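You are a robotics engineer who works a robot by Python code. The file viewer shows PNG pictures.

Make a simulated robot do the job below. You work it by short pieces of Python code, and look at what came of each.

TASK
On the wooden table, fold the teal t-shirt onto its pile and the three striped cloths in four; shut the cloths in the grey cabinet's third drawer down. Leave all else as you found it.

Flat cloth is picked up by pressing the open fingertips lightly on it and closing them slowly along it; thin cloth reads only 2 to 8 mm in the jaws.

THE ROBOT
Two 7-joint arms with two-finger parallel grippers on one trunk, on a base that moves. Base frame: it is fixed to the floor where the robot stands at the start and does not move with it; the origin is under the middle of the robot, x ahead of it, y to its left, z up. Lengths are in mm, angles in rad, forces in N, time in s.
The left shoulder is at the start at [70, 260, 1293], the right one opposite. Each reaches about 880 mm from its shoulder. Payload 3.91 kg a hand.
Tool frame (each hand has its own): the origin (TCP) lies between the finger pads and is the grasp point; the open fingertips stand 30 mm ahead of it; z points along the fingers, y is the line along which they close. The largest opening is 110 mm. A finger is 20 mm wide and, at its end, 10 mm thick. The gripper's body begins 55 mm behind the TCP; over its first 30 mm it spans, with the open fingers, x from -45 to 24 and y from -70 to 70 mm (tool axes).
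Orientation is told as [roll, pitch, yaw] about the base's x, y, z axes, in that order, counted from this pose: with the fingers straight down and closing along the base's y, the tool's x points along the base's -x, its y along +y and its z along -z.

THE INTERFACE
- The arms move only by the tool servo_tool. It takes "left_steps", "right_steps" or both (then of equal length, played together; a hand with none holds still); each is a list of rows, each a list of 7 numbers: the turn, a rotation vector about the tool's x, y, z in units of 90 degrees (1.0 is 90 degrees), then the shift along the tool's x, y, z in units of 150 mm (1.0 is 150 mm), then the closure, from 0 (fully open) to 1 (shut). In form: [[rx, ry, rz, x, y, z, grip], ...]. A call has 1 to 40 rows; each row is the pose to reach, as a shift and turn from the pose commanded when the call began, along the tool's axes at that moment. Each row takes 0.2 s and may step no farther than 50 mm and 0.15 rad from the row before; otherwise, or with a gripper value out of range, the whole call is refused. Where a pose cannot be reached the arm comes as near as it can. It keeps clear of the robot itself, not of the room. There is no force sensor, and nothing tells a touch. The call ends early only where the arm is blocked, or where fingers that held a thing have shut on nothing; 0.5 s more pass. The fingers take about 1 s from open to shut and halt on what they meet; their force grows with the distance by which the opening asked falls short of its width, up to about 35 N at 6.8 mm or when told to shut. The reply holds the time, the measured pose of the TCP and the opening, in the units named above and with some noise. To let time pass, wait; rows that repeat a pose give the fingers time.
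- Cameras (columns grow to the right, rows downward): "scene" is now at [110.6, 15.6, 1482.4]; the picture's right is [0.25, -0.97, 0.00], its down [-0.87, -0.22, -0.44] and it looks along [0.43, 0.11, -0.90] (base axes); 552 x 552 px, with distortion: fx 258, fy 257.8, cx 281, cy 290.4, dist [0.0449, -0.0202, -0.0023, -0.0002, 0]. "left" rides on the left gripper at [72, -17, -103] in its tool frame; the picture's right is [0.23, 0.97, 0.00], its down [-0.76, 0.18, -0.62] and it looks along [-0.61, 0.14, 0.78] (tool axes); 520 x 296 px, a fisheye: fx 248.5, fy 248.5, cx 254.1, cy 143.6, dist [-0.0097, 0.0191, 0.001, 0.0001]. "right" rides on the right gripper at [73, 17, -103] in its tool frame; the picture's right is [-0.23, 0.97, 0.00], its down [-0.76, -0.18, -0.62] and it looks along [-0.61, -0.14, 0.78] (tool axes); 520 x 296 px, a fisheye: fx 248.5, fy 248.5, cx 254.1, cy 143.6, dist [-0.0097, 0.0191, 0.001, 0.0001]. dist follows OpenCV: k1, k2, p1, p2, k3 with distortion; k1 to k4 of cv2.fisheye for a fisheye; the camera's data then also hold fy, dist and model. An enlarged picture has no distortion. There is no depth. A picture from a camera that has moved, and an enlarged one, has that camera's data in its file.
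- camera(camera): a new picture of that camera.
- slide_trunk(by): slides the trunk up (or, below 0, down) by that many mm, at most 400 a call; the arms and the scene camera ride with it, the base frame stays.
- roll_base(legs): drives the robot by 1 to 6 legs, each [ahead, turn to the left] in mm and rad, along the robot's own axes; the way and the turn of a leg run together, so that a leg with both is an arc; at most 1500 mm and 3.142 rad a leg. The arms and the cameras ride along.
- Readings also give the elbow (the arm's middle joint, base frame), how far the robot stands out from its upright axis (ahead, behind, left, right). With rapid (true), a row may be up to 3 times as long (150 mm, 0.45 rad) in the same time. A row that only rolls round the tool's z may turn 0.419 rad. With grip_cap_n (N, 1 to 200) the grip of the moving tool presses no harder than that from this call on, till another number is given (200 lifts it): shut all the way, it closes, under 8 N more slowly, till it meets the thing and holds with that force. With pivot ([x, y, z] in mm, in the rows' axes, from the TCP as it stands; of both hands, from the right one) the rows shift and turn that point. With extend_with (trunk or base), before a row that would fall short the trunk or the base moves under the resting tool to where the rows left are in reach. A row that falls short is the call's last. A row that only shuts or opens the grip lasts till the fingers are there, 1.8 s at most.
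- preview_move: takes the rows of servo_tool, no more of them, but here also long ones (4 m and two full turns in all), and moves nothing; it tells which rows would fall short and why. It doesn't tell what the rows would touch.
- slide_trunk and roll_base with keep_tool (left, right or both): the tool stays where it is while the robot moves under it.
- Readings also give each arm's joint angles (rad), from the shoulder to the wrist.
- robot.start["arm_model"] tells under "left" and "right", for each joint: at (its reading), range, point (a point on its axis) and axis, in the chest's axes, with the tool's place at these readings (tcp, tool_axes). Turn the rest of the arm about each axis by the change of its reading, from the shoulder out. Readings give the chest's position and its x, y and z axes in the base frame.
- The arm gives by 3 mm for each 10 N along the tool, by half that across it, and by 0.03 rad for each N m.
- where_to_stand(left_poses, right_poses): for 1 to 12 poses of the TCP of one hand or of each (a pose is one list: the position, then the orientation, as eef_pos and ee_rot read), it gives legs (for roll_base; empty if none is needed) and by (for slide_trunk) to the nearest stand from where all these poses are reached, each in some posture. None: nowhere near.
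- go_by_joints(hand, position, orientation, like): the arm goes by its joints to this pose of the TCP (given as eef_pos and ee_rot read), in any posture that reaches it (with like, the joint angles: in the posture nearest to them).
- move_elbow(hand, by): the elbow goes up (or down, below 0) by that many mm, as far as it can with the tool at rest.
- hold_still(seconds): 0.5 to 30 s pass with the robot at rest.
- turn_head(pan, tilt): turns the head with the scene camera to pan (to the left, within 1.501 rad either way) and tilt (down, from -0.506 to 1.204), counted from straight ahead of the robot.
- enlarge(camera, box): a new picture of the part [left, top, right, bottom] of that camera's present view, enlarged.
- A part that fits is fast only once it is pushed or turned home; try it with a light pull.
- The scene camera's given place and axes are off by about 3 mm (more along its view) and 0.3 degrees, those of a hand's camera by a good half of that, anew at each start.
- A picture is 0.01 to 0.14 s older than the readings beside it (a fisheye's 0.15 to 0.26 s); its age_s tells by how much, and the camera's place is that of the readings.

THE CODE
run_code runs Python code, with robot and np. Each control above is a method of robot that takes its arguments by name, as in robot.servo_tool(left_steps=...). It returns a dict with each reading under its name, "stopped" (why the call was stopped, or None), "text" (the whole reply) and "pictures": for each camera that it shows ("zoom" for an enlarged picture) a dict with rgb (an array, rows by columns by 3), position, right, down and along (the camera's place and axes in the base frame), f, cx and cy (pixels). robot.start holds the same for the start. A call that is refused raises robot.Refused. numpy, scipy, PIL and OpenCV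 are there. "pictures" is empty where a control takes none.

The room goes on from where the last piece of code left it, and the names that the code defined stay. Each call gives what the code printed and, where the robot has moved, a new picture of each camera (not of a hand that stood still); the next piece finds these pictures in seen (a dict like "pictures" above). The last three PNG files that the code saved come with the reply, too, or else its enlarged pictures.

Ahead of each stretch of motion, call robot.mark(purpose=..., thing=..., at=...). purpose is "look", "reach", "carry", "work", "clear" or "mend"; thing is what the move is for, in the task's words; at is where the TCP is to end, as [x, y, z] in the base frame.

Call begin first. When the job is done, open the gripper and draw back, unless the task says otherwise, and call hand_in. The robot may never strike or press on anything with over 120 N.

Request:
begin()

```text
The code runs in /workdir/runs/start0.
time: 0.0
left_eef_pos: [362.9, 277.6, 689.8]
left_ee_rot: [0.0, 0.0, 0.0]
left_finger_gap: 109.9
left_joint angles: [-0.117, -0.012, 0.124, 1.682, -0.258, -1.564, 0.134]
left_elbow: [56.0, 259.0, 913.0]
right_eef_pos: [313.4, -44.2, 725.9]
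right_ee_rot: [0.0, 0.0, -0.002]
right_finger_gap: 109.9
right_joint angles: [-0.038, -0.15, -0.312, 1.625, -1.183, -1.738, 1.489]
right_elbow: [85.0, -194.0, 919.0]
trunk travel left (down, up): [-803.0, 137.0]
robot x, y, heading: [-1.1, -0.8, -0.003]
stands out: [410.0, 280.0, 350.0, 320.0]
chest position: [0.1, 0.1, 1292.5]
chest axes: [[1.0, 0.0, -0.0001], [0.0, 1.0, -0.0001], [0.0001, 0.0001, 1.0]]
head pan, tilt: [0.25, 1.11]
at 0 s; pictures: scene, right, left
```

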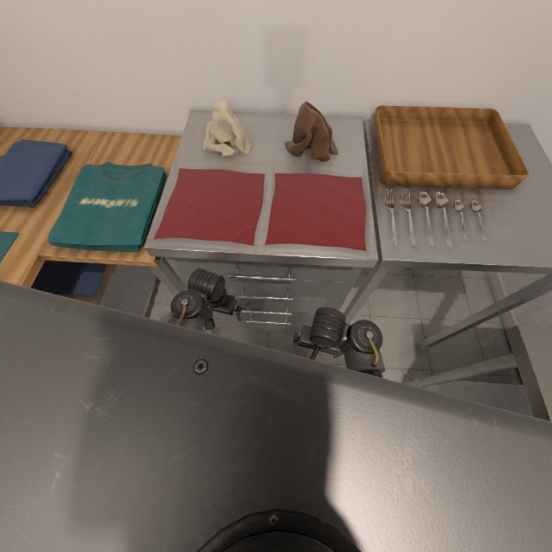

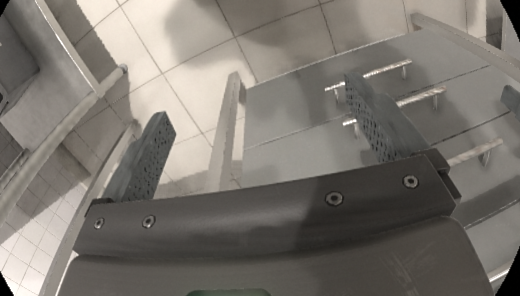

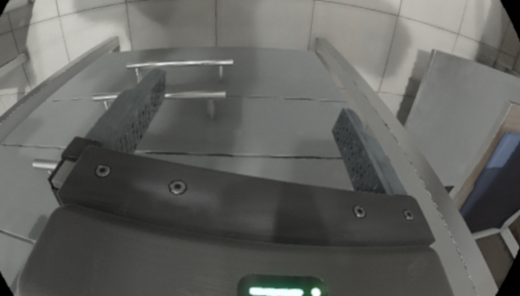

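```python
import json
print(robot.start.keys())
print(json.dumps(robot.start["arm_model"], default=str)[:3000])
for k,v in robot.start['pictures'].items():
    print(k, {a:(b if a!='rgb' else b.shape) for a,b in v.items()})
robot.mark(purpose="look", thing="wooden table", at=[362.9, 277.6, 689.8])
r=robot.turn_head(pan=1.0, tilt=0.85)
print(r['text'])
```

```text
dict_keys(['stopped', 'text', 'time', 'left_eef_pos', 'left_ee_rot', 'left_finger_gap', 'left_joint angles', 'left_elbow', 'right_eef_pos', 'right_ee_rot', 'right_finger_gap', 'right_joint angles', 'right_elbow', 'trunk travel left (down, up)', 'robot x, y, heading', 'stands out', 'chest position', 'chest axes', 'head pan, tilt', 'pictures', 'arm_model'])
{"left": {"at": [-0.11781, -0.01274, 0.12322, 1.68232, -0.25779, -1.56434, 0.13369], "range": [[-1.15192, 2.96706], [-0.40143, 2.56563], [-2.56563, 2.56563], [0.03491, 2.51327], [-1.46608, 1.46608], [-2.00713, 2.00713], [-3.00197, 3.00197]], "point": [[69.9, 187.7, 0.1], [69.9, 260.1, 0.1], [56.6, 258.6, -112.6], [56.0, 259.1, -379.3], [286.1, 287.8, -411.9], [362.9, 277.5, -412.5], [362.9, 277.5, -467.5]], "axis": [[0.0, -1.0, -0.0001], [0.9931, 0.0, -0.1174], [0.1174, 0.0126, 0.993], [0.1236, -0.9923, -0.002], [0.0071, -0.0011, 1.0], [-0.1335, -0.9911, -0.0002], [0.0007, -0.0003, 1.0]], "slides": [false, false, false, false, false, false, false], "tcp": [362.8, 277.5, -602.5], "tool_axes": [[-1.0, 0.0002, 0.0007], [0.0002, 1.0, 0.0003], [-0.0007, 0.0003, -1.0]]}, "right": {"at": [-0.03787, -0.1501, -0.31259, 1.6249, -1.18316, -1.73782, 1.48964], "range": [[-1.15192, 2.96706], [-0.40143, 2.56563], [-2.56563, 2.56563], [0.03491, 2.51327], [-1.46608, 1.46608], [-2.00713, 2.00713], [-3.00197, 3.00197]], "point": [[69.9, -187.9, 0.1], [69.9, -260.2, 0.1], [65.7,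 -243.3, -112.1], [85.3, -194.2, -373.5], [306.9, -120.5, -389.4], [313.2, -44.3, -376.5], [313.2, -44.3, -431.5]], "axis": [[0.0, -1.0, -0.0001], [-0.9993, 0.0, 0.0378], [-0.0374, 0.1495, -0.988], [0.3019, -0.9409, -0.1538], [0.0141, 0.1658, -0.9861], [0.9966, -0.0821, 0.0005], [0.0005, 0.0, -1.0]], "slides": [false, false, false, false, false, false, false], "tcp": [313.3, -44.3, -566.5], "tool_axes": [[-1.0, 0.001, -0.0005], [0.001, 1.0, 0.0], [0.0005, 0.0, -1.0]]}}
scene {'position': array([ 110.6,   15.6, 1482.4]), 'right': array([ 2.474e-01, -9.689e-01,  1.000e-04]), 'down': array([-0.8678, -0.2216, -0.4447]), 'along': array([ 0.4309,  0.11  , -0.8957]), 'f': 258.0, 'cx': 281.0, 'cy': 290.4, 'fy': 257.8, 'dist': array([ 0.0449, -0.0202, -0.0023, -0.0002,  0.    ]), 'model': 'radial', 'age_s': 0.095, 'rgb': (552, 552, 3)}
right {'position': array([240.2, -26.1, 829.4]), 'right': array([0.2289, 0.9734, 0.    ]), 'down': array([ 0.7611, -0.179 ,  0.6235]), 'along': array([ 0.6069, -0.1427, -0.7818]), 'f': 248.5, 'cx': 254.1, 'cy': 143.6, 'fy': 248.5, 'dist': array([-0.0097,  0.0191,  0.001 ,  0.0001]), 'model': 'fisheye', 'age_s': 0.173, 'rgb': (296, 520, 3)}
left {'position': array([291.3, 259.9, 793.2]), 'right': array([-2.262e-01,  9.741e-01,  3.000e-04]), 'down': array([0.7624, 0.1768, 0.6225]), 'along': array([ 0.6064,  0.1409, -0.7826]), 'f': 248.5, 'cx': 254.1, 'cy': 143.6, 'fy': 248.5, 'dist': array([-0.0097,  0.0191,  0.001 ,  0.0001]), 'model': 'fisheye', 'age_s': 0.2, 'rgb': (296, 520, 3)}
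time: 1.5
left_eef_pos: [362.9, 277.6, 689.8]
left_ee_rot: [0.0, 0.0, 0.0]
left_finger_gap: 109.9
left_joint angles: [-0.117, -0.012, 0.124, 1.682, -0.258, -1.564, 0.134]
left_elbow: [56.0, 259.0, 913.0]
right_eef_pos: [313.4, -44.2, 725.9]
right_ee_rot: [0.0, 0.0, -0.002]
right_finger_gap: 109.9
right_joint angles: [-0.038, -0.15, -0.312, 1.625, -1.183, -1.738, 1.489]
right_elbow: [85.0, -194.0, 919.0]
trunk travel left (down, up): [-803.0, 137.0]
robot x, y, heading: [-1.1, -0.8, -0.003]
stands out: [410.0, 280.0, 350.0, 320.0]
chest position: [0.1, 0.1, 1292.5]
chest axes: [[1.0, 0.0, -0.0001], [0.0, 1.0, -0.0001], [0.0001, 0.0001, 1.0]]
head pan, tilt: [1.0, 0.852]
at 2 s; pictures: scene
```

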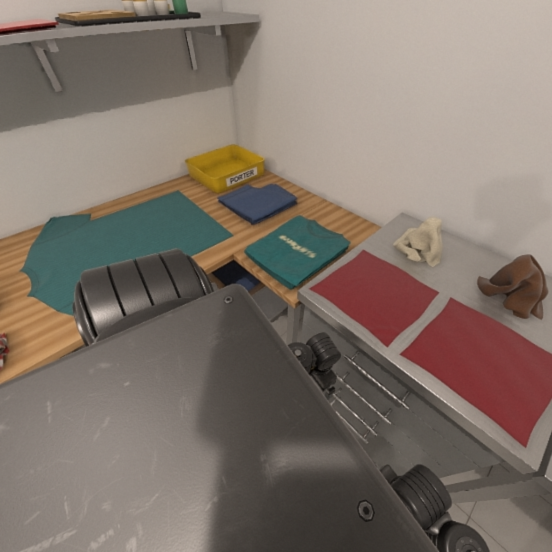

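```python
from PIL import Image
import cv2, os
PICS={}
PICS['s0']=robot.start['pictures']['scene']
PICS['s1']=seen['scene']
r=robot.turn_head(pan=1.5, tilt=0.7)
PICS['s2']=robot.camera(camera='scene')['pictures']['scene']
print(PICS['s2']['position'])
```

```text
[  56.3   84.9 1513.1]
at 3 s; pictures: scene
```

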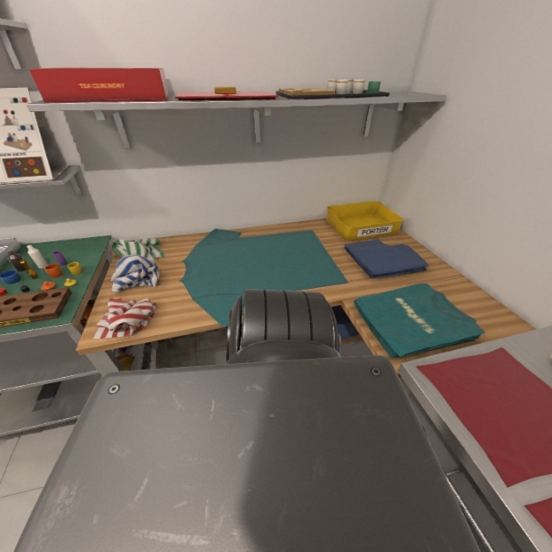

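```python
def save(p,name):
    Image.fromarray(p['rgb'] if isinstance(p,dict) else p).save(name)
z=robot.enlarge(camera='scene', box=[60,215,220,375])['pictures']['zoom']; save(z,'a.png'); PICS['z1']=z
print({a:(b if a!='rgb' else b.shape) for a,b in z.items()})
z=robot.enlarge(camera='scene', box=[170,190,370,390])['pictures']['zoom']; save(z,'b.png'); PICS['z2']=z
z=robot.enlarge(camera='scene', box=[320,190,530,400])['pictures']['zoom']; save(z,'c.png'); PICS['z3']=z
```

```text
{'position': array([  56.3,   84.9, 1513.1]), 'right': array([ 9.974e-01, -7.220e-02, -1.000e-04]), 'down': array([-0.0465, -0.6419, -0.7654]), 'along': array([ 0.0552,  0.7634, -0.6436]), 'f': 894.8, 'cx': 755.9, 'cy': 259.4, 'age_s': 0.12, 'rgb': (552, 552, 3)}
at 3 s; pictures: a.png, b.png, c.png
```

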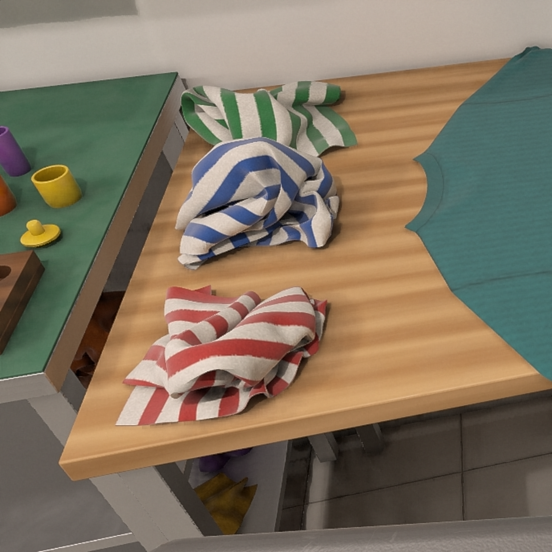

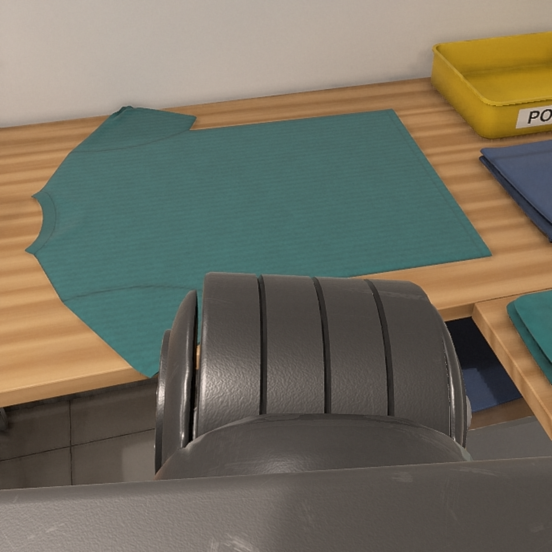

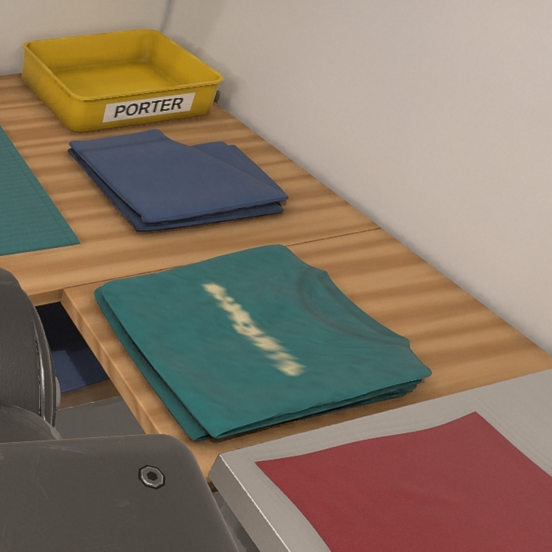

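```python
helpers = r'''
import numpy as np, cv2
from PIL import Image, ImageDraw
from scipy.spatial.transform import Rotation as Rot
def save(p,name):
    Image.fromarray(p['rgb'] if isinstance(p,dict) else p).save(name)
def Kmat(p):
    return np.array([[p['f'],0,p['cx']],[0,p.get('fy',p['f']),p['cy']],[0,0,1.]])
def Rcam(p):
    return np.stack([p['right'],p['down'],p['along']],1)
def rays(p,uv):
    uv=np.asarray(uv,float).reshape(-1,1,2)
    K=Kmat(p)
    if 'dist' in p and p.get('model')=='fisheye':
        n=cv2.fisheye.undistortPoints(uv,K,np.asarray(p['dist'],float).reshape(4,1)).reshape(-1,2)
    elif 'dist' in p:
        n=cv2.undistortPointsIter(uv,K,np.asarray(p['dist'],float),None,None,(3,100,1e-9)).reshape(-1,2)
    else:
        n=(uv.reshape(-1,2)-[p['cx'],p['cy']])/p['f']
    d=np.c_[n,np.ones(len(n))]@Rcam(p).T
    return d/np.linalg.norm(d,axis=1,keepdims=True)
def onz(p,uv,z):
    d=rays(p,uv); o=np.asarray(p['position'])
    t=(z-o[2])/d[:,2]
    return o+d*t[:,None]
def onplane(p,uv,n,c):
    d=rays(p,uv); o=np.asarray(p['position']); n=np.asarray(n,float)
    t=(c-o@n)/(d@n)
    return o+d*t[:,None]
def proj(p,X):
    X=np.asarray(X,float).reshape(-1,3)
    c=(X-np.asarray(p['position']))@Rcam(p)
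    K=Kmat(p)
    if 'dist' in p and p.get('model')=='fisheye':
        r=np.hypot(c[:,0],c[:,1])+1e-12; th=np.arctan2(r,c[:,2]); k=p['dist']
        td=th*(1+k[0]*th**2+k[1]*th**4+k[2]*th**6+k[3]*th**8)
        n=c[:,:2]/r[:,None]*td[:,None]
    else:
        n=c[:,:2]/c[:,2:3]
        if 'dist' in p:
            k1,k2,p1,p2,k3=p['dist']; x,y=n[:,0],n[:,1]; r2=x*x+y*y
            f=1+k1*r2+k2*r2**2+k3*r2**3
            n=np.c_[x*f+2*p1*x*y+p2*(r2+2*x*x), y*f+p1*(r2+2*y*y)+2*p2*x*y]
            n[r2>3.0]=1e4
        n[c[:,2]<=0]=1e4
    return n*[K[0,0],K[1,1]]+[K[0,2],K[1,2]]
def tri(obs):
    A=np.zeros((3,3)); b=np.zeros(3); L=[]
    for p,uv in obs:
        d=rays(p,[uv])[0]; o=np.asarray(p['position']); M=np.eye(3)-np.outer(d,d); A+=M; b+=M@o; L.append((M,o))
    X=np.linalg.solve(A,b)
    return X,[round(float(np.linalg.norm(M@(X-o))),1) for M,o in L]
def ortho(p,x0,x1,y0,y1,z,s=1.0,grid=100,name=None):
    W=int((x1-x0)*s); H=int((y1-y0)*s)
    xs=x0+(np.arange(W)+.5)/s; ys=y1-(np.arange(H)+.5)/s
    X,Y=np.meshgrid(xs,ys)
    uv=proj(p,np.c_[X.ravel(),Y.ravel(),np.full(X.size,z)]).astype(np.float32)
    im=cv2.remap(p['rgb'],uv[:,0].reshape(H,W),uv[:,1].reshape(H,W),cv2.INTER_CUBIC)
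    if grid: im=addgrid(im,x0,x1,y0,y1,s,grid)
    if name: save(im,name)
    return im
def addgrid(im,x0,x1,y0,y1,s,grid):
    I=Image.fromarray(im); d=ImageDraw.Draw(I,'RGBA'); H,W=im.shape[:2]
    for x in np.arange(np.ceil(x0/grid)*grid,x1,grid):
        d.line([((x-x0)*s,0),((x-x0)*s,H)],fill=(255,255,0,70)); d.text(((x-x0)*s+2,2),str(int(x)),fill=(255,255,0,255))
    for y in np.arange(np.ceil(y0/grid)*grid,y1,grid):
        d.line([(0,(y1-y)*s),(W,(y1-y)*s)],fill=(255,255,0,70)); d.text((2,(y1-y)*s+1),str(int(y)),fill=(255,255,0,255))
    return np.array(I)
'''
open('/workdir/runs/start0/h.py','w').write(helpers) if False else None
exec(helpers)
np.set_printoptions(precision=1,suppress=True,linewidth=150)
print(tri([(PICS['s0'],(49,243)),(PICS['s2'],(392,357))]))
print(tri([(PICS['s0'],(156,237)),(PICS['s2'],(414,366))]))
print(tri([(PICS['s1'],(232,235)),(PICS['s2'],(347,282))]))
robot.mark(purpose="look", thing="grey cabinet", at=[362.9, 277.6, 689.8])
r=robot.turn_head(pan=-1.2, tilt=0.6)
PICS['s3']=robot.camera(camera='scene')['pictures']['scene']
```

```text
(array([ 185.1,  234.4, 1298.2]), [7.9, 7.9])
(array([505.6, 521.4, 819.1]), [7.3, 7.3])
(array([409. , 951.1, 815. ]), [1.9, 1.9])
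at 6 s; pictures: scene
```

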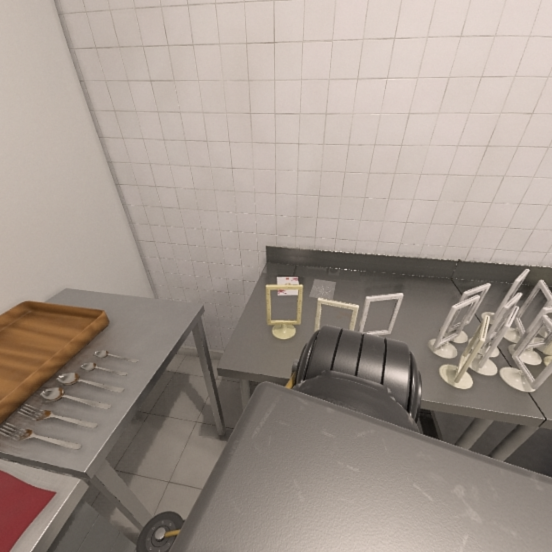

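```python
for z in (760,800,840):
    a=ortho(PICS['s2'],-700,1200,200,1900,z,s=0.45); b=ortho(PICS['s1'],-700,1200,200,1900,z,s=0.45)
    print(z, onz(PICS['s1'],[(232,235),(180,191),(24,270),(30,296)],z), onz(PICS['s2'],[(347,282),(312,230),(184,260),(181,281)],z))
ortho(PICS['s2'],-700,1200,200,1900,800,s=0.5,name='a.png')
ortho(PICS['s0'],-200,1200,-900,1100,800,s=0.5,name='b.png')
ortho(PICS['s3'],-900,1200,-1500,100,800,s=0.4,name='c.png');
```

```text
760 [[ 436.3 1024.9  760. ]
 [ 366.2 1546.4  760. ]
 [-361.6 1253.5  760. ]
 [-344.1 1081.8  760. ]] [[ 434.9 1016.7  760. ]
 [ 356.5 1549.3  760. ]
 [-367.3 1260.7  760. ]
 [-343.6 1080.2  760. ]]
800 [[ 417.7  973.1  800. ]
 [ 351.4 1466.4  800. ]
 [-337.1 1189.4  800. ]
 [-320.5 1027.   800. ]] [[ 414.8  967.2  800. ]
 [ 340.6 1471.5  800. ]
 [-344.8 1198.3  800. ]
 [-322.4 1027.3  800. ]]
840 [[ 399.1  921.3  840. ]
 [ 336.6 1386.5  840. ]
 [-312.6 1125.2  840. ]
 [-296.9  972.1  840. ]] [[ 394.7  917.7  840. ]
 [ 324.6 1393.8  840. ]
 [-322.3 1135.8  840. ]
 [-301.1  974.5  840. ]]
at 6 s; pictures: a.png, b.png, c.png
```

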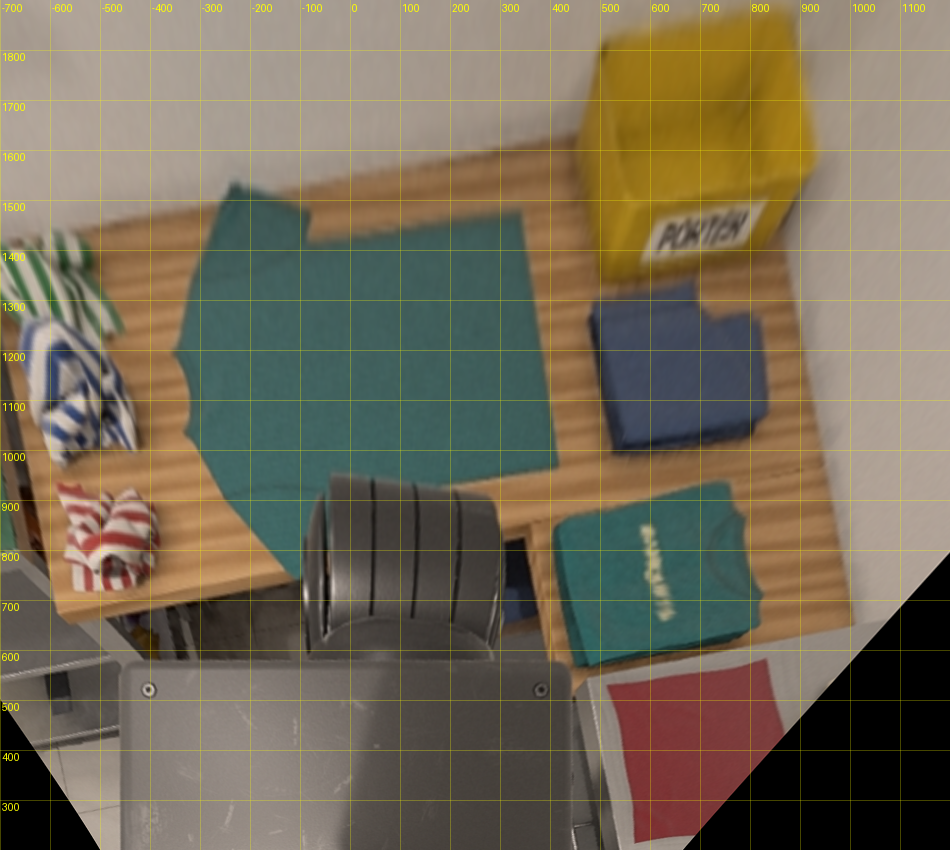

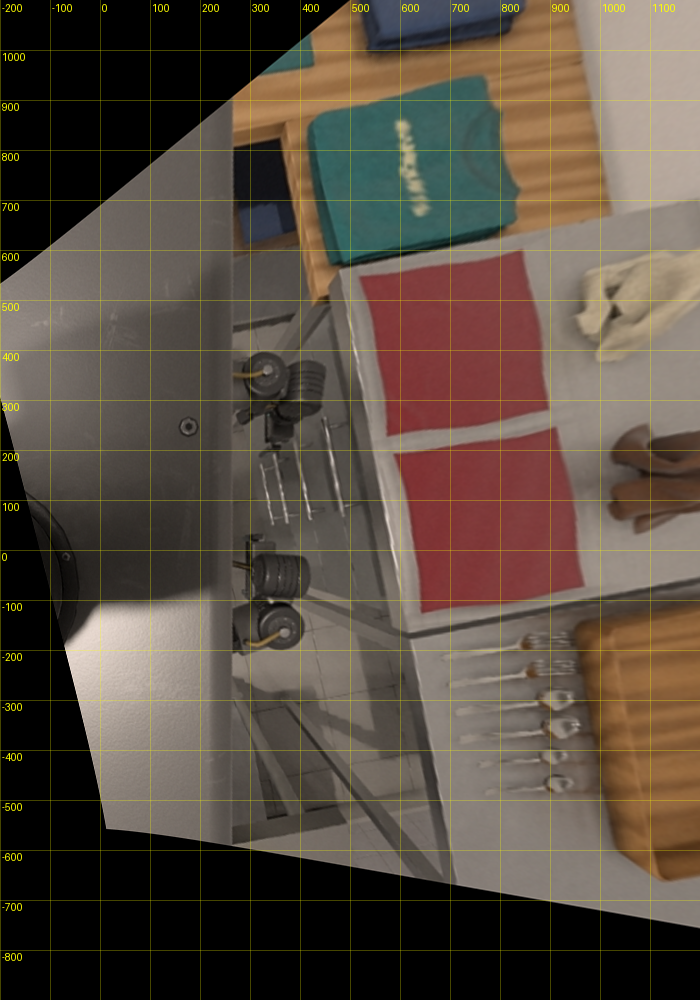

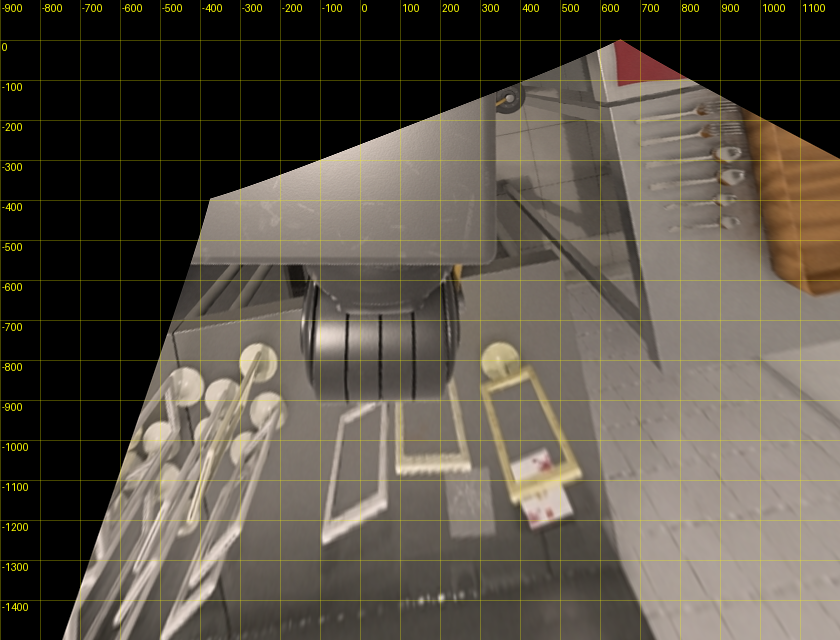

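```python
kin = r'''
AM=robot.start['arm_model']
R0=np.diag([-1.,1.,-1.])
def rpy2R(rpy): return Rot.from_euler('xyz',rpy).as_matrix()@R0
def R2rpy(R): return Rot.from_matrix(R@R0.T).as_euler('xyz')
def rod(a,t):
    K=np.array([[0,-a[2],a[1]],[a[2],0,-a[0]],[-a[1],a[0],0]])
    return np.eye(3)+np.sin(t)*K+(1-np.cos(t))*K@K
def fk(h,q):
    m=AM[h]; R=np.eye(3); t=np.zeros(3); P=[];A=[]
    for i in range(7):
        p=np.array(m['point'][i]); a=np.array(m['axis'][i]); a=a/np.linalg.norm(a)
        P.append(R@p+t); A.append(R@a)
        Ri=rod(a,q[i]-m['at'][i])
        t=t+R@(p-Ri@p); R=R@Ri
    return R@np.array(m['tcp'])+t, R@np.array(m['tool_axes']).T, np.array(P), np.array(A)
def ik(h,p,R,q0,n=60,margin=0.03):
    q=np.array(q0,float); rg=np.array(AM[h]['range']); lo=rg[:,0]+margin; hi=rg[:,1]-margin
    for it in range(n):
        x,Rx,P,A=fk(h,q)
        e=np.r_[(p-x)/300, Rot.from_matrix(R@Rx.T).as_rotvec()]
        if np.linalg.norm(e)<1e-3: break
        J=np.r_[np.cross(A,x-P).T/300, A.T]
        act=np.ones(7,bool)
        for k in range(3):
            Ja=J*act
            dq=Ja.T@np.linalg.solve(Ja@Ja.T+0.003*np.eye(6),e)
            bad=((q<=lo+1e-6)&(dq<0))|((q>=hi-1e-6)&(dq>0))
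            if not bad.any(): break
            act&=~bad
        dq*=min(1,0.3/max(1e-9,np.abs(dq).max()))
        q=np.clip(q+dq,lo,hi)
    x,Rx,P,A=fk(h,q)
    return q,np.linalg.norm(p-x),np.linalg.norm(Rot.from_matrix(R@Rx.T).as_rotvec())
'''
exec(kin)
for h in ('left','right'):
    x,R,P,A=fk(h,robot.start[h+'_joint angles']); print(x,R2rpy(R),P)
    print(np.linalg.norm(P[3]-P[1]),np.linalg.norm(P[5]-P[3]))
# room direction from table edges
for z in (800,):
    e=onz(PICS['z1'],[(60,463),(545,378)],z); e2=onz(PICS['z3'],[(63,289),(380,229)],z)
    print(e,e2)
    pts=np.r_[e,e2][:,:2]; c=np.polyfit(pts[:,0],pts[:,1],1); print(np.arctan(c[0]),c[1])
print([m for m in dir(robot) if not m.startswith('_')])
```

```text
[ 363.3  278.2 -602.3] [ 0. -0.  0.] [[  69.9  187.7    0.1]
 [  69.9  260.1    0.1]
 [  56.7  258.7 -112.6]
 [  56.3  259.4 -379.3]
 [ 286.4  288.3 -411.8]
 [ 363.2  278.  -412.3]
 [ 363.3  278.1 -467.3]]
379.65585271556796 309.2353281288843
[ 313.3  -44.5 -566.6] [-0. -0. -0.] [[  69.9 -187.9    0.1]
 [  69.9 -260.2    0.1]
 [  65.7 -243.3 -112.1]
 [  85.3 -194.3 -373.5]
 [ 306.9 -120.7 -389.4]
 [ 313.3  -44.5 -376.6]
 [ 313.2  -44.5 -431.6]]
379.6974100454798 272.8053311544839
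[[-581.3  672.3  800. ]
 [-121.8  750.4  800. ]] [[361.7 850.6 800. ]
 [946.1 962.6 800. ]]
0.1895883844702904 779.9640922557616
['Refused', 'start']
at 6 s; pictures: none, as the robot has not moved
```

```python
mot = r'''
ANG=0.189
RZ=lambda a: Rot.from_euler('z',a).as_matrix()
RW=RZ(ANG)   # room -> base
def W(p): return RW@np.asarray(p,float)
def U(p): return np.asarray(p,float)@RW
def roompic(p):
    q=dict(p)
    for k in ('position','right','down','along'): q[k]=U(p[k])
    return q
ST={}
GR={'left':0.0,'right':0.0}
def upd(r):
    for k,v in r.items():
        if k not in ('pictures','text'): ST[k]=v
    return r
def pose(h): return U(ST[h+'_eef_pos']), RW.T@rpy2R(ST[h+'_ee_rot'])
def basepose():
    c=U(ST['chest position']); ax=U(np.array(ST['chest axes'])[0]); return c, np.arctan2(ax[1],ax[0])
def ori(yaw=0.,tilt=0.,tdir=90.):
    """room frame; yaw (deg): 0 = camera on -v side, closing along u; tilt (deg): fingers lean toward azimuth tdir"""
    R=RZ(np.radians(90+yaw))@R0
    t=np.radians(tdir); ax=np.array([np.sin(t),-np.cos(t),0])
    return rod(ax,np.radians(tilt))@R
def slerp(Ra,Rb,s): return Rot.from_rotvec(Rot.from_matrix(Rb@Ra.T).as_rotvec()*s).as_matrix()@Ra
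def rang(Ra,Rb): return np.linalg.norm(Rot.from_matrix(Rb@Ra.T).as_rotvec())
def g_of(gap): return float(np.clip(1-gap/110.,0,1))
def expand(keys,step=45,astep=0.14,start=None):
    """keys: dict hand -> list of (pos,R,grip[,nrows]); None keeps the value before"""
    hs=list(keys); cur={h:((*pose(h),GR[h]) if start is None else start[h]) for h in hs}; out={h:[] for h in hs}
    for i in range(len(keys[hs[0]])):
        n=1; nx={}
        for h in hs:
            k=keys[h][i]
            if k is None: k=(None,None,None)
            p=cur[h][0] if k[0] is None else np.array(k[0],float); R=cur[h][1] if k[1] is None else k[1]; g=cur[h][2] if k[2] is None else k[2]
            nx[h]=(p,R,g)
            n=max(n,int(np.ceil(np.linalg.norm(p-cur[h][0])/step-1e-6)),int(np.ceil(rang(cur[h][1],R)/astep-1e-6)),k[3] if len(k)>3 else 1)
        for h in hs:
            a=cur[h]; b=nx[h]
            for j in range(1,n+1):
                s=j/n; out[h].append((a[0]+(b[0]-a[0])*s,slerp(a[1],b[1],s),a[2]+(b[2]-a[2])*s))
        cur=nx
    return out
def torows(h,L,p0=None,Rr=None):
    if p0 is None: p0,Rr=pose(h)
    return [[*map(float,Rot.from_matrix(Rr.T@R).as_rotvec()/(np.pi/2)),*map(float,Rr.T@(p-p0)/150),float(np.clip(g,0,1))] for p,R,g in L]
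def show():
    c,hd=basepose()
    s='t=%.1f base %s hd %.1f'%(ST['time'],c,np.degrees(hd))
    for h in ('left','right'):
        p,R=pose(h); s+='\n %s %s z-axis %s close %s gap %.1f elbow %s q %s'%(h,p,np.round(R[:,2],2).tolist(),np.round(R[:,1],2).tolist(),ST[h+'_finger_gap'],U(ST[h+'_elbow']),np.round(ST[h+'_joint angles'],2).tolist())
    print(s)
LAST={}
def play(tr,**kw):
    n=len(next(iter(tr.values()))); 
    for a in range(0,n,40):
        args={h+'_steps':torows(h,tr[h][a:a+40]) for h in tr}
        r=upd(robot.servo_tool(**args,**kw)); LAST['r']=r
        for h in tr: GR[h]=tr[h][a:a+40][-1][2]
        if r['stopped']:
            print('STOPPED',r['stopped']); break
    for h in tr:
        e=pose(h)[0]-tr[h][-1][0]
        if np.linalg.norm(e)>2.5 or rang(pose(h)[1],tr[h][-1][1])>0.03: print('off',h,e,round(rang(pose(h)[1],tr[h][-1][1]),3))
    return r
def prev(tr):
    n=len(next(iter(tr.values()))); k=max(1,int(np.ceil(n/40)))
    idx=list(range(n-1,-1,-k))[::-1]
    r=robot.preview_move(**{h+'_steps':torows(h,[tr[h][i] for i in idx]) for h in tr})
    print(n,'rows:',r['text'][:900]); return r
def mv(left=None,right=None,step=45,astep=0.14,dry=False,**kw):
    keys={h:k for h,k in (('left',left),('right',right)) if k is not None}
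    tr=expand(keys,step,astep)
    return prev(tr) if dry else play(tr,**kw)
def mark(purpose,thing,at): robot.mark(purpose=purpose,thing=thing,at=[float(x) for x in W(at)])
def cam(c='scene'): return roompic(robot.camera(camera=c)['pictures'][c])
def zoom(box,c='scene'): return roompic(robot.enlarge(camera=c,box=[int(b) for b in box])['pictures']['zoom'])
'''
exec(mot)
upd(r); show()
P={k:roompic(v) for k,v in PICS.items()}
mark('reach','teal t-shirt',U([380,280,960]))
upd(robot.slide_trunk(by=120)); show()
kl=[(U([390,280,960]),RW.T@R0,0.0)]; kr=[(U([390,-280,960]),RW.T@R0,0.0)]
mv(kl,kr,dry=True)
```

```text
t=5.6 base [   0.1    0.1 1292.5] hd -10.8
 left [408.6 204.5 689.8] z-axis [0.0, 0.0, -1.0] close [0.19, 0.98, 0.0] gap 109.9 elbow [103.7 243.9 913. ] q [-0.12, -0.01, 0.12, 1.68, -0.26, -1.56, 0.13]
 right [ 299.5 -102.3  725.9] z-axis [0.0, 0.0, -1.0] close [0.19, 0.98, 0.0] gap 109.9 elbow [  47.  -206.5  919. ] q [-0.04, -0.15, -0.31, 1.62, -1.18, -1.74, 1.49]
t=7.7 base [   0.4    0.1 1412.5] hd -10.8
 left [409.1 204.6 809.1] z-axis [-0.0, 0.0, -1.0] close [0.19, 0.98, 0.0] gap 109.9 elbow [ 103.7  243.9 1033. ] q [-0.12, -0.01, 0.12, 1.68, -0.22, -1.56, 0.11]
 right [ 299.7 -102.1  845.2] z-axis [0.0, 0.0, -1.0] close [0.19, 0.98, 0.0] gap 109.9 elbow [  47.8 -207.7 1039. ] q [-0.04, -0.15, -0.32, 1.62, -1.18, -1.74, 1.49]
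7 rows: left hand would fall short: row 4, 5, 6, 7 (row 4: the arm would meet the robot's body; short by 22.0 mm and 0.0 rad; another posture of the arm reaches the last pose; with extend_with the robot looks for a place from which the rows are in reach)
right hand would fall short: row 5, 6, 7 (row 5: the arm would meet the robot's body; short by 35.0 mm and 0.0 rad; another posture of the arm reaches the last pose; with extend_with the robot looks for a place from which the rows are in reach)
at 8 s; pictures: scene, right, left
```

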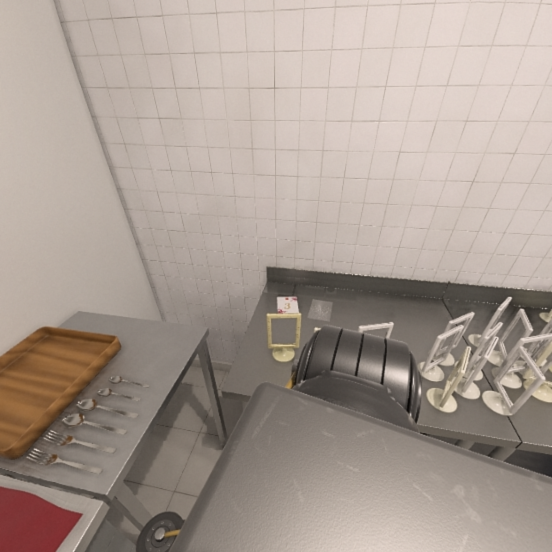

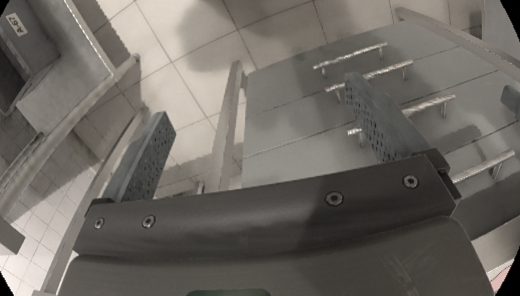

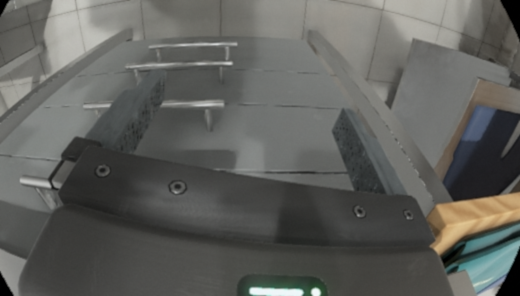

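```python
P['l0']=roompic(robot.start['pictures']['left']); P['r0']=roompic(robot.start['pictures']['right'])
P['l1']=roompic(seen['left']); P['r1']=roompic(seen['right']); P['s4']=roompic(seen['scene'])
hd0=-np.degrees(ANG)
for x,z,yaw,tilt in [(390,960,0,25),(420,960,0,15),(450,960,0,0),(450,960,0,20),(390,960,-45,0),(390,960,45,0),(390,960,-90,0),(390,960,90,0)]:
    print(x,z,yaw,tilt)
    mv([(U([x,280,z]),ori(hd0-90+yaw,tilt,hd0),0.0)],[(U([x,-280,z]),ori(hd0-90-yaw,tilt,hd0),0.0)],dry=True)
```

```text
390 960 0 25
7 rows: every row is in reach
420 960 0 15
7 rows: right hand would fall short: row 7 (row 7: the arm would meet the robot's body; short by 14.0 mm and 0.017 rad; another posture of the arm reaches the last pose; with extend_with the robot looks for a place from which the rows are in reach)
450 960 0 0
7 rows: left hand would fall short: row 4, 5, 6, 7 (row 4: the arm would meet the robot's body; short by 23.0 mm and 0.0 rad; another posture of the arm reaches the last pose; with extend_with the robot looks for a place from which the rows are in reach)
right hand would fall short: row 5, 6, 7 (row 5: the arm would meet the robot's body; short by 32.0 mm and 0.0 rad; another posture of the arm reaches the last pose; with extend_with the robot looks for a place from which the rows are in reach)
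450 960 0 20
7 rows: every row is in reach
390 960 -45 0
7 rows: left hand would fall short: row 4, 5, 6, 7 (row 4: the arm would meet the robot's body; short by 11.0 mm and 0.052 rad; another posture of the arm reaches the last pose; with extend_with the robot looks for a place from which the rows are in reach)
right hand would fall short: row 3, 4, 5, 6, 7 (row 3: the arm would meet the robot's body; short by 10.0 mm and 0.035 rad; another posture of the arm reaches the last pose; with extend_with the robot looks for a place from which the rows are in reach)
390 960 45 0
7 rows: left hand would fall short: row 7 (row 7: joint 6 at its end (1 is at the shoulder); short by 13.0 mm and 0.07 rad; another posture of the arm reaches the last pose; with extend_with the robot looks for a place from which the rows are in reach)
right hand would fall short: row 7 (row 7: joint 6 at its end (1 is at the shoulder); short by 28.0 mm and 0.087 rad; another posture of the arm reaches the last pose; with extend_with the robot looks for a place from which the rows are in reach)
390 960 -90 0
12 rows: left hand would fall short: row 12 (row 12: joint 6 at its end (1 is at the shoulder); short by 13.0 mm and 0.122 rad; another posture of the arm reaches the last pose; with extend_with the robot looks for a place from which the rows are in reach)
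right hand would fall short: row 4, 5, 6, 7, 8, 9, 10, 11, 12 (row 4: the arm would meet the robot's body; short by 7.0 mm and 0.035 rad; another posture of the arm reaches the last pose; with extend_with the robot looks for a place from which the rows are in reach)
390 960 90 0
12 rows: left hand would fall short: row 12 (row 12: joint 6 at its end (1 is at the shoulder); short by 13.0 mm and 0.122 rad; another posture of the arm reaches the last pose; with extend_with the robot looks for a place from which the rows are in reach)
right hand would fall short: row 11, 12 (row 11: joint 6 at its end (1 is at the shoulder); short by 6.0 mm and 0.035 rad; another posture of the arm reaches the last pose; with extend_with the robot looks for a place from which the rows are in reach)
at 8 s; pictures: scene
```

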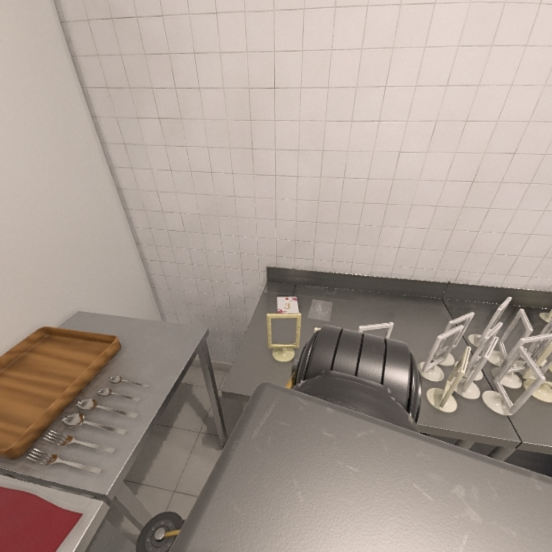

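```python
mark('reach','teal t-shirt',[-150,500,960])
mv([(U([390,280,960]),ori(hd0-90,25,hd0),0.0)],[(U([390,-280,960]),ori(hd0-90,25,hd0),0.0)]); show()
upd(robot.turn_head(pan=0.0,tilt=0.9))
P['s5']=cam()
r=upd(robot.roll_base(legs=[[190,np.pi/2+ANG]])); print(r['stopped'], r['stands out']); show()
P['s6']=cam(); P['l2']=cam('left'); P['r2']=cam('right')
save(P['s5'],'a.png')
```

```text
t=11.3 base [   0.6   -0.  1412.7] hd -10.8
 left [435.4 201.5 961. ] z-axis [0.41, -0.08, -0.91] close [0.19, 0.98, 0.0] gap 109.9 elbow [  60.5  220.6 1038. ] q [-0.22, -0.09, 0.12, 2.22, 0.06, -1.56, -0.22]
 right [ 330.5 -348.7  960.9] z-axis [0.41, -0.08, -0.91] close [0.19, 0.98, -0.0] gap 109.9 elbow [ -26.9 -231.1 1038. ] q [-0.22, -0.08, 0.11, 2.21, 0.07, -1.55, -0.21]
None [410.0, 280.0, 350.0, 350.0]
t=17.9 base [ 130.6  104.4 1412.8] hd 88.6
 left [-139.2  500.3  961.1] z-axis [0.01, 0.42, -0.91] close [-1.0, 0.02, 0.0] gap 109.9 elbow [ -97.9  126.7 1038. ] q [-0.22, -0.09, 0.12, 2.22, 0.06, -1.55, -0.21]
 right [420.8 487.1 960.6] z-axis [0.01, 0.42, -0.91] close [-1.0, 0.02, -0.0] gap 109.9 elbow [ 359.3  116.6 1038. ] q [-0.22, -0.09, 0.12, 2.21, 0.07, -1.55, -0.23]
at 18 s; pictures: scene, right, left, a.png
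```

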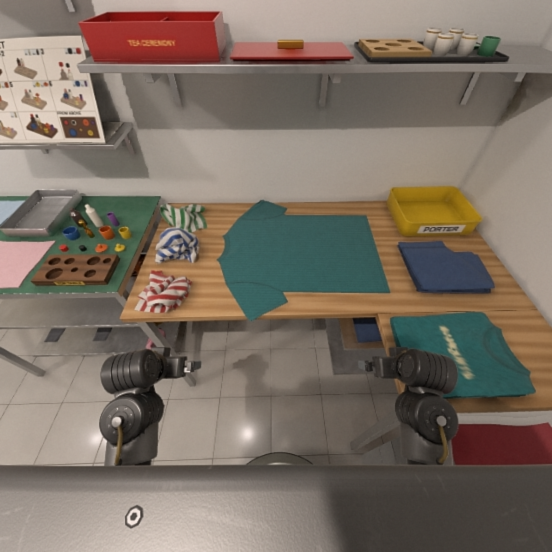

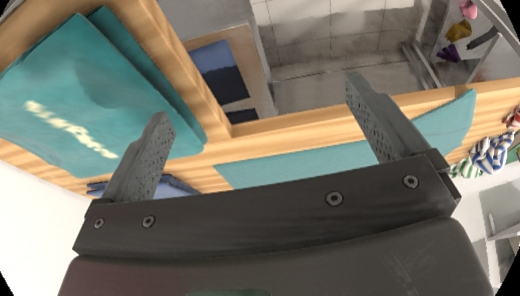

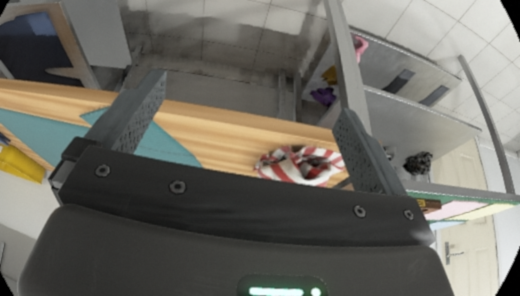

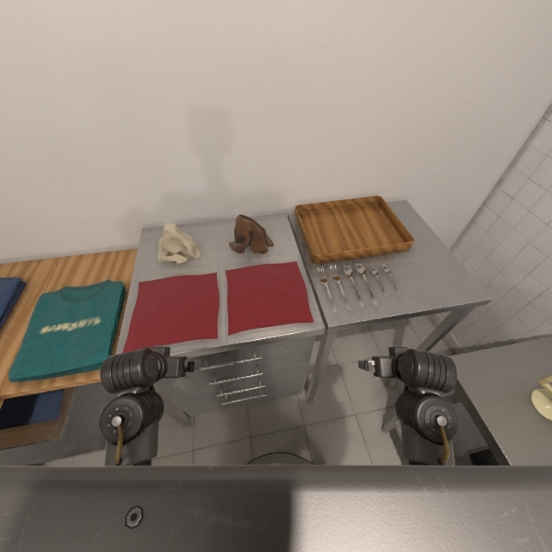

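```python
P['z4']=zoom([205,150,405,350]); P['z5']=zoom([360,220,552,412]); P['z6']=zoom([105,190,245,330])
save(P['z4'],'a.png'); save(P['z5'],'b.png'); save(P['z6'],'c.png')
print(ST['robot x, y, heading'],ST['chest position'],ST['chest axes'])
print(onz(P['s6'],[(280,453),(248,464),(313,464)],300),onz(P['s6'],[(280,453),(248,464),(313,464)],200))
```

```text
[106.3, 130.3, 1.736] [108.7, 127.1, 1412.8] [[-0.1637, 0.9865, 0.0001], [-0.9865, -0.1637, 0.0], [0.0, -0.0001, 1.0]]
[[133.3 379.1 300. ]
 [ -2.2 343.8 300. ]
 [271.3 336.8 300. ]] [[133.3 390.4 200. ]
 [-12.5 352.4 200. ]
 [281.8 344.9 200. ]]
at 18 s; pictures: a.png, b.png, c.png
```

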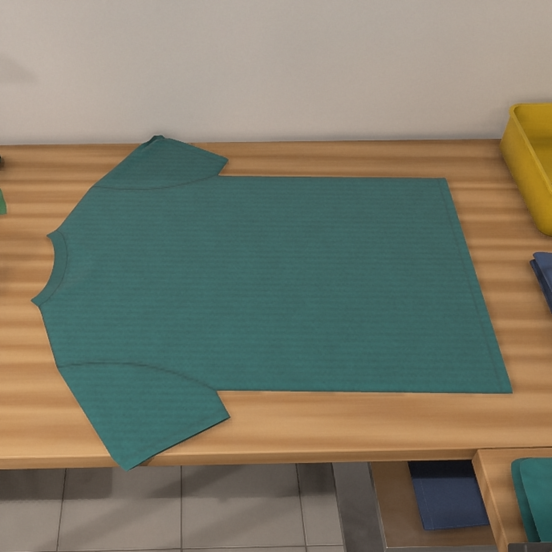

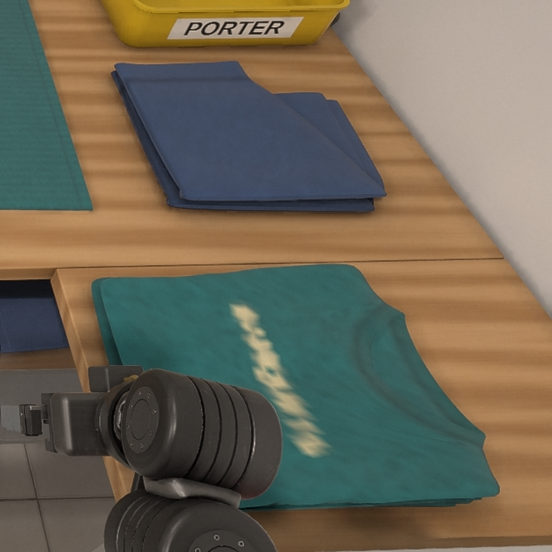

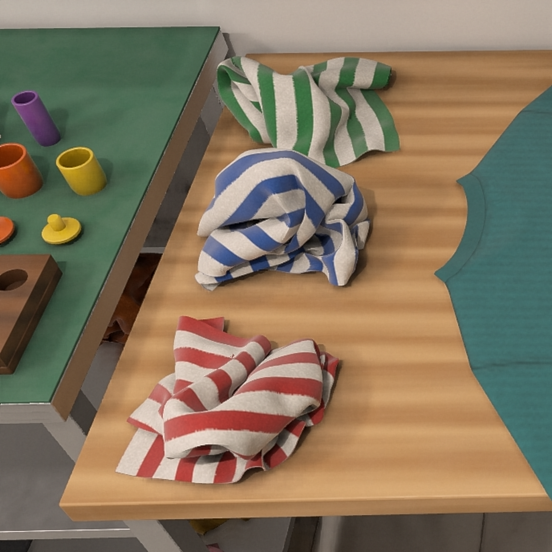

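```python
print('hem near',tri([(P['z4'],(512,393)),(P['z2'],(493,255)),(P['z3'],(79,243)),(P['z5'],(93,209))]))
print('hem far',tri([(P['z4'],(446,178)),(P['z2'],(394,109))]))
print('inner corner',tri([(P['z4'],(477,449)),(P['z3'],(63,289)),(P['z5'],(55,268))]))
print('table fl',tri([(P['z6'],(60,505)),(P['z1'],(60,463))]))
print('red corner',tri([(P['z6'],(116,471)),(P['z1'],(116,424))]))
print('collar',tri([(P['z4'],(31,300)),(P['z2'],(26,250)),(P['z6'],(435,274)),(P['z1'],(405,228))]))
print('pile',tri([(P['z5'],(499,492)),(P['z3'],(431,374))]))
print('pile',tri([(P['z5'],(485,432)),(P['z3'],(410,341))]))
print('pile',tri([(P['z5'],(404,314)),(P['z3'],(328,272))]))
print('seam end',tri([(P['z5'],(503,259)),(P['z3'],(380,229))]))
print('hand cams: inner corner',tri([(P['z4'],(477,449)),(P['r2'],(231,136))]), tri([(P['z4'],(512,393)),(P['r2'],(214,166))]))
```

```text
hem near (array([566.5, 827.5, 834.9]), [1.0, 2.2, 1.0, 0.8])
hem far (array([ 587.6, 1315.5,  836.6]), [1.7, 1.7])
inner corner (array([497.2, 741.8, 826.8]), [0.0, 1.2, 1.2])
table fl (array([-426.4,  744.6,  825.6]), [0.2, 0.2])
red corner (array([-384.6,  777.6,  830.4]), [0.0, 0.0])
collar (array([-122.2, 1027.6,  831.7]), [1.1, 1.4, 0.4, 1.2])
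pile (array([855.9, 447.7, 856.8]), [0.5, 0.5])
pile (array([903.7, 516.4, 833.3]), [1.6, 1.6])
pile (array([881.1, 653.5, 848.2]), [1.5, 1.5])
seam end (array([1068.9,  740.6,  827.9]), [0.5, 0.5])
hand cams: inner corner (array([509. , 756.1, 805.3]), [1.8, 1.8]) (array([573.9, 836.4, 822.7]), [1.6, 1.6])
at 18 s; pictures: none, as the robot has not moved
```

```python
ZT=827
ortho(P['z4'],-250,700,620,1560,ZT+2,s=1,name='a.png',grid=50)
ortho(P['s6'],-600,1200,200,1600,ZT,s=0.55,name='b.png')
ortho(P['z5'],450,1000,380,900,855,s=1.5,name='c.png',grid=50)
pts={'hemN':(512,393),'hemF':(446,178),'pitN':(215,390),'pitF':(219,176),'slvN_in':(230,417),'slvN_out':(127,470),'slvF_in':(229,159),'slvF_out':(160,136),'shN':(57,366),'shF':(93,186),'colN':(31,300),'colF':(47,235)}
for k,v in pts.items(): print(k,onz(P['z4'],[v],ZT+3)[0])
print('back edge',onz(P['z4'],[(10,145),(490,140)],ZT))
print('front edge',onz(P['z4'],[(10,459),(470,450)],ZT))
print('shelf',tri([(P['s6'],(78,66)),(P['s2'],(27,104))]))
```

```text
hemN [568.  830.7 830. ]
hemF [ 589.8 1325.2  830. ]
pitN [155.7 846.4 830. ]
pitF [ 177.4 1341.7  830. ]
slvN_in [174.7 799.5 830. ]
slvN_out [ 39.2 719.1 830. ]
slvF_in [ 197.8 1394.   830. ]
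slvF_out [  67.5 1473.1  830. ]
shN [-69.2 895.7 830. ]
shF [ -50.  1317.5  830. ]
colN [-123.7 1030.4  830. ]
colF [-116.9 1184.3  830. ]
back edge [[-219.5 1454.6  827. ]
 [ 704.3 1448.1  827. ]]
front edge [[-114.   741.5  827. ]
 [ 487.5  740.3  827. ]]
shelf (array([-406.4, 1187.1, 1428. ]), [1.9, 1.9])
at 18 s; pictures: a.png, b.png, c.png
```

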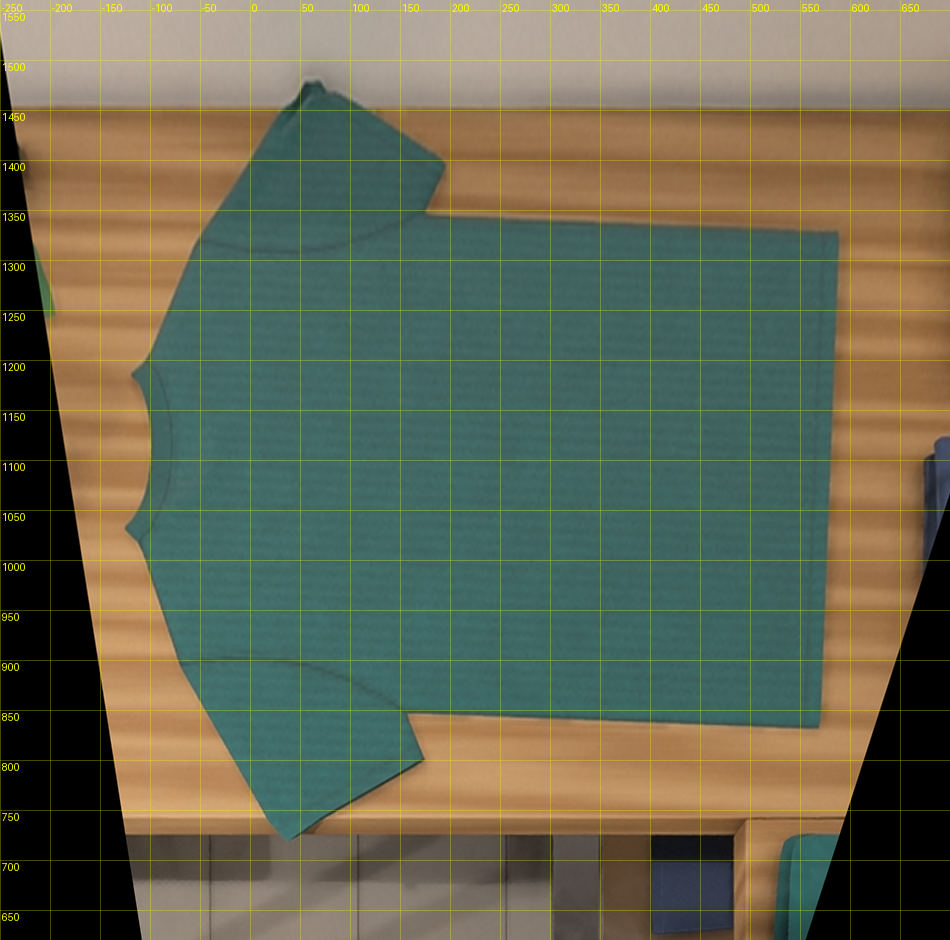

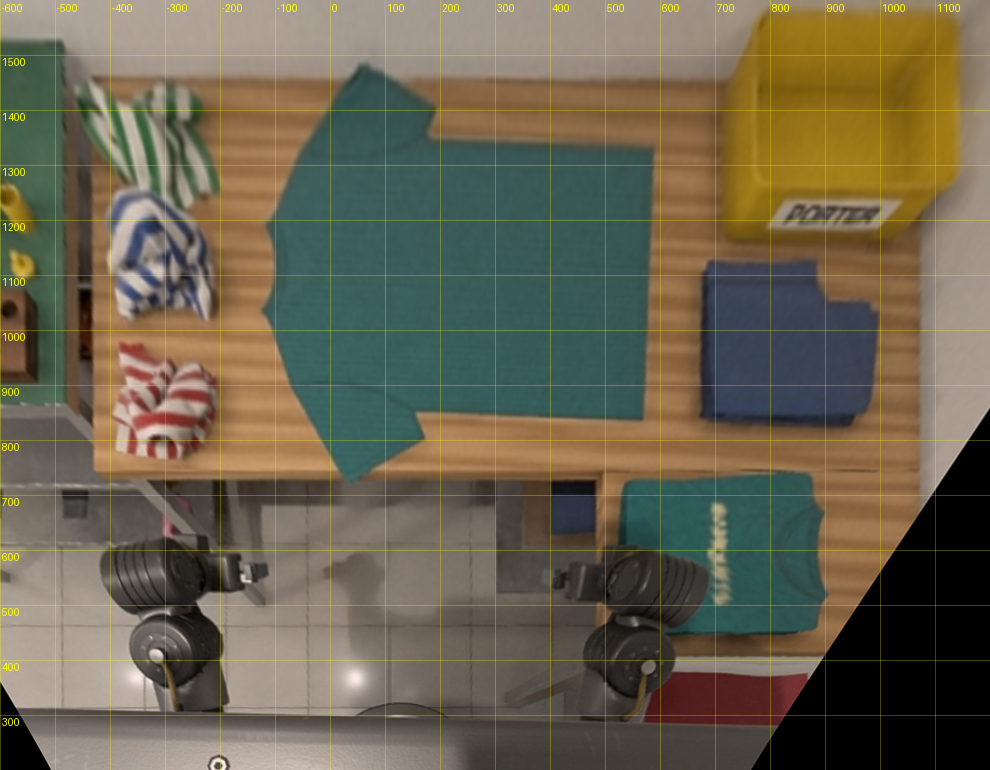

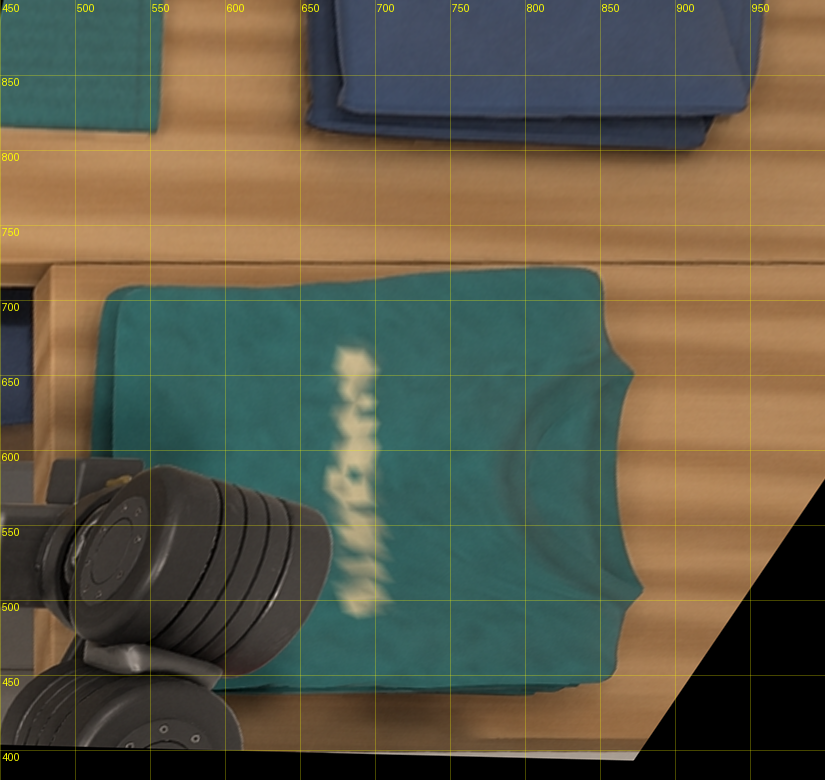

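```python
def RB(p):
    c,hd=basepose(); return np.array([c[0],c[1],0])+RZ(hd)@np.asarray(p,float)
c,hd=basepose(); hdd=np.degrees(hd)
for z in (760,650):
  for yaw in (0,90):
    keys=[(RB([400,-100,z+60]),ori(hdd-90+yaw),1.0)]+[(RB([x,-60,z]),ori(hdd-90+yaw),1.0) for x in range(360,-1,-20)]
    L=[(k[0],k[1],k[2]) for k in keys]
    r=robot.preview_move(right_steps=torows('right',L)); print(z,yaw,r['text'][:300])
```

```text
760 0 right hand would fall short: row 18, 19, 20 (row 18: the arm would meet the robot's body; short by 4.0 mm and 0.0 rad; no clear posture reaches the last pose from here; it does with the base -100.0 mm ahead and 0.0 to the left; it does with the tool turned by [-0.297, -0.419, 0.0] rad about the base
760 90 right hand would fall short: row 20 (row 20: the arm would meet the robot's body; short by 14.0 mm and 0.0 rad; no clear posture reaches the last pose from here; it does with the base -100.0 mm ahead and 0.0 to the left; with extend_with the robot looks for a place from which the rows are in reach)
650 0 right hand would fall short: row 2, 18, 19, 20 (row 2: the arm would meet the robot's body; short by 11.0 mm and 0.0 rad; no clear posture reaches the last pose from here; it does with the base -100.0 mm ahead and 0.0 to the left; it does with the tool turned by [-0.524, -0.087, 0.0] rad about the b
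650 90 right hand would fall short: row 19, 20 (row 19: the arm would meet the robot's body; short by 9.0 mm and 0.0 rad; no clear posture reaches the last pose from here; it does with the base -100.0 mm ahead and 0.0 to the left; with extend_with the robot looks for a place from which the rows are in reac
at 18 s; pictures: scene
```

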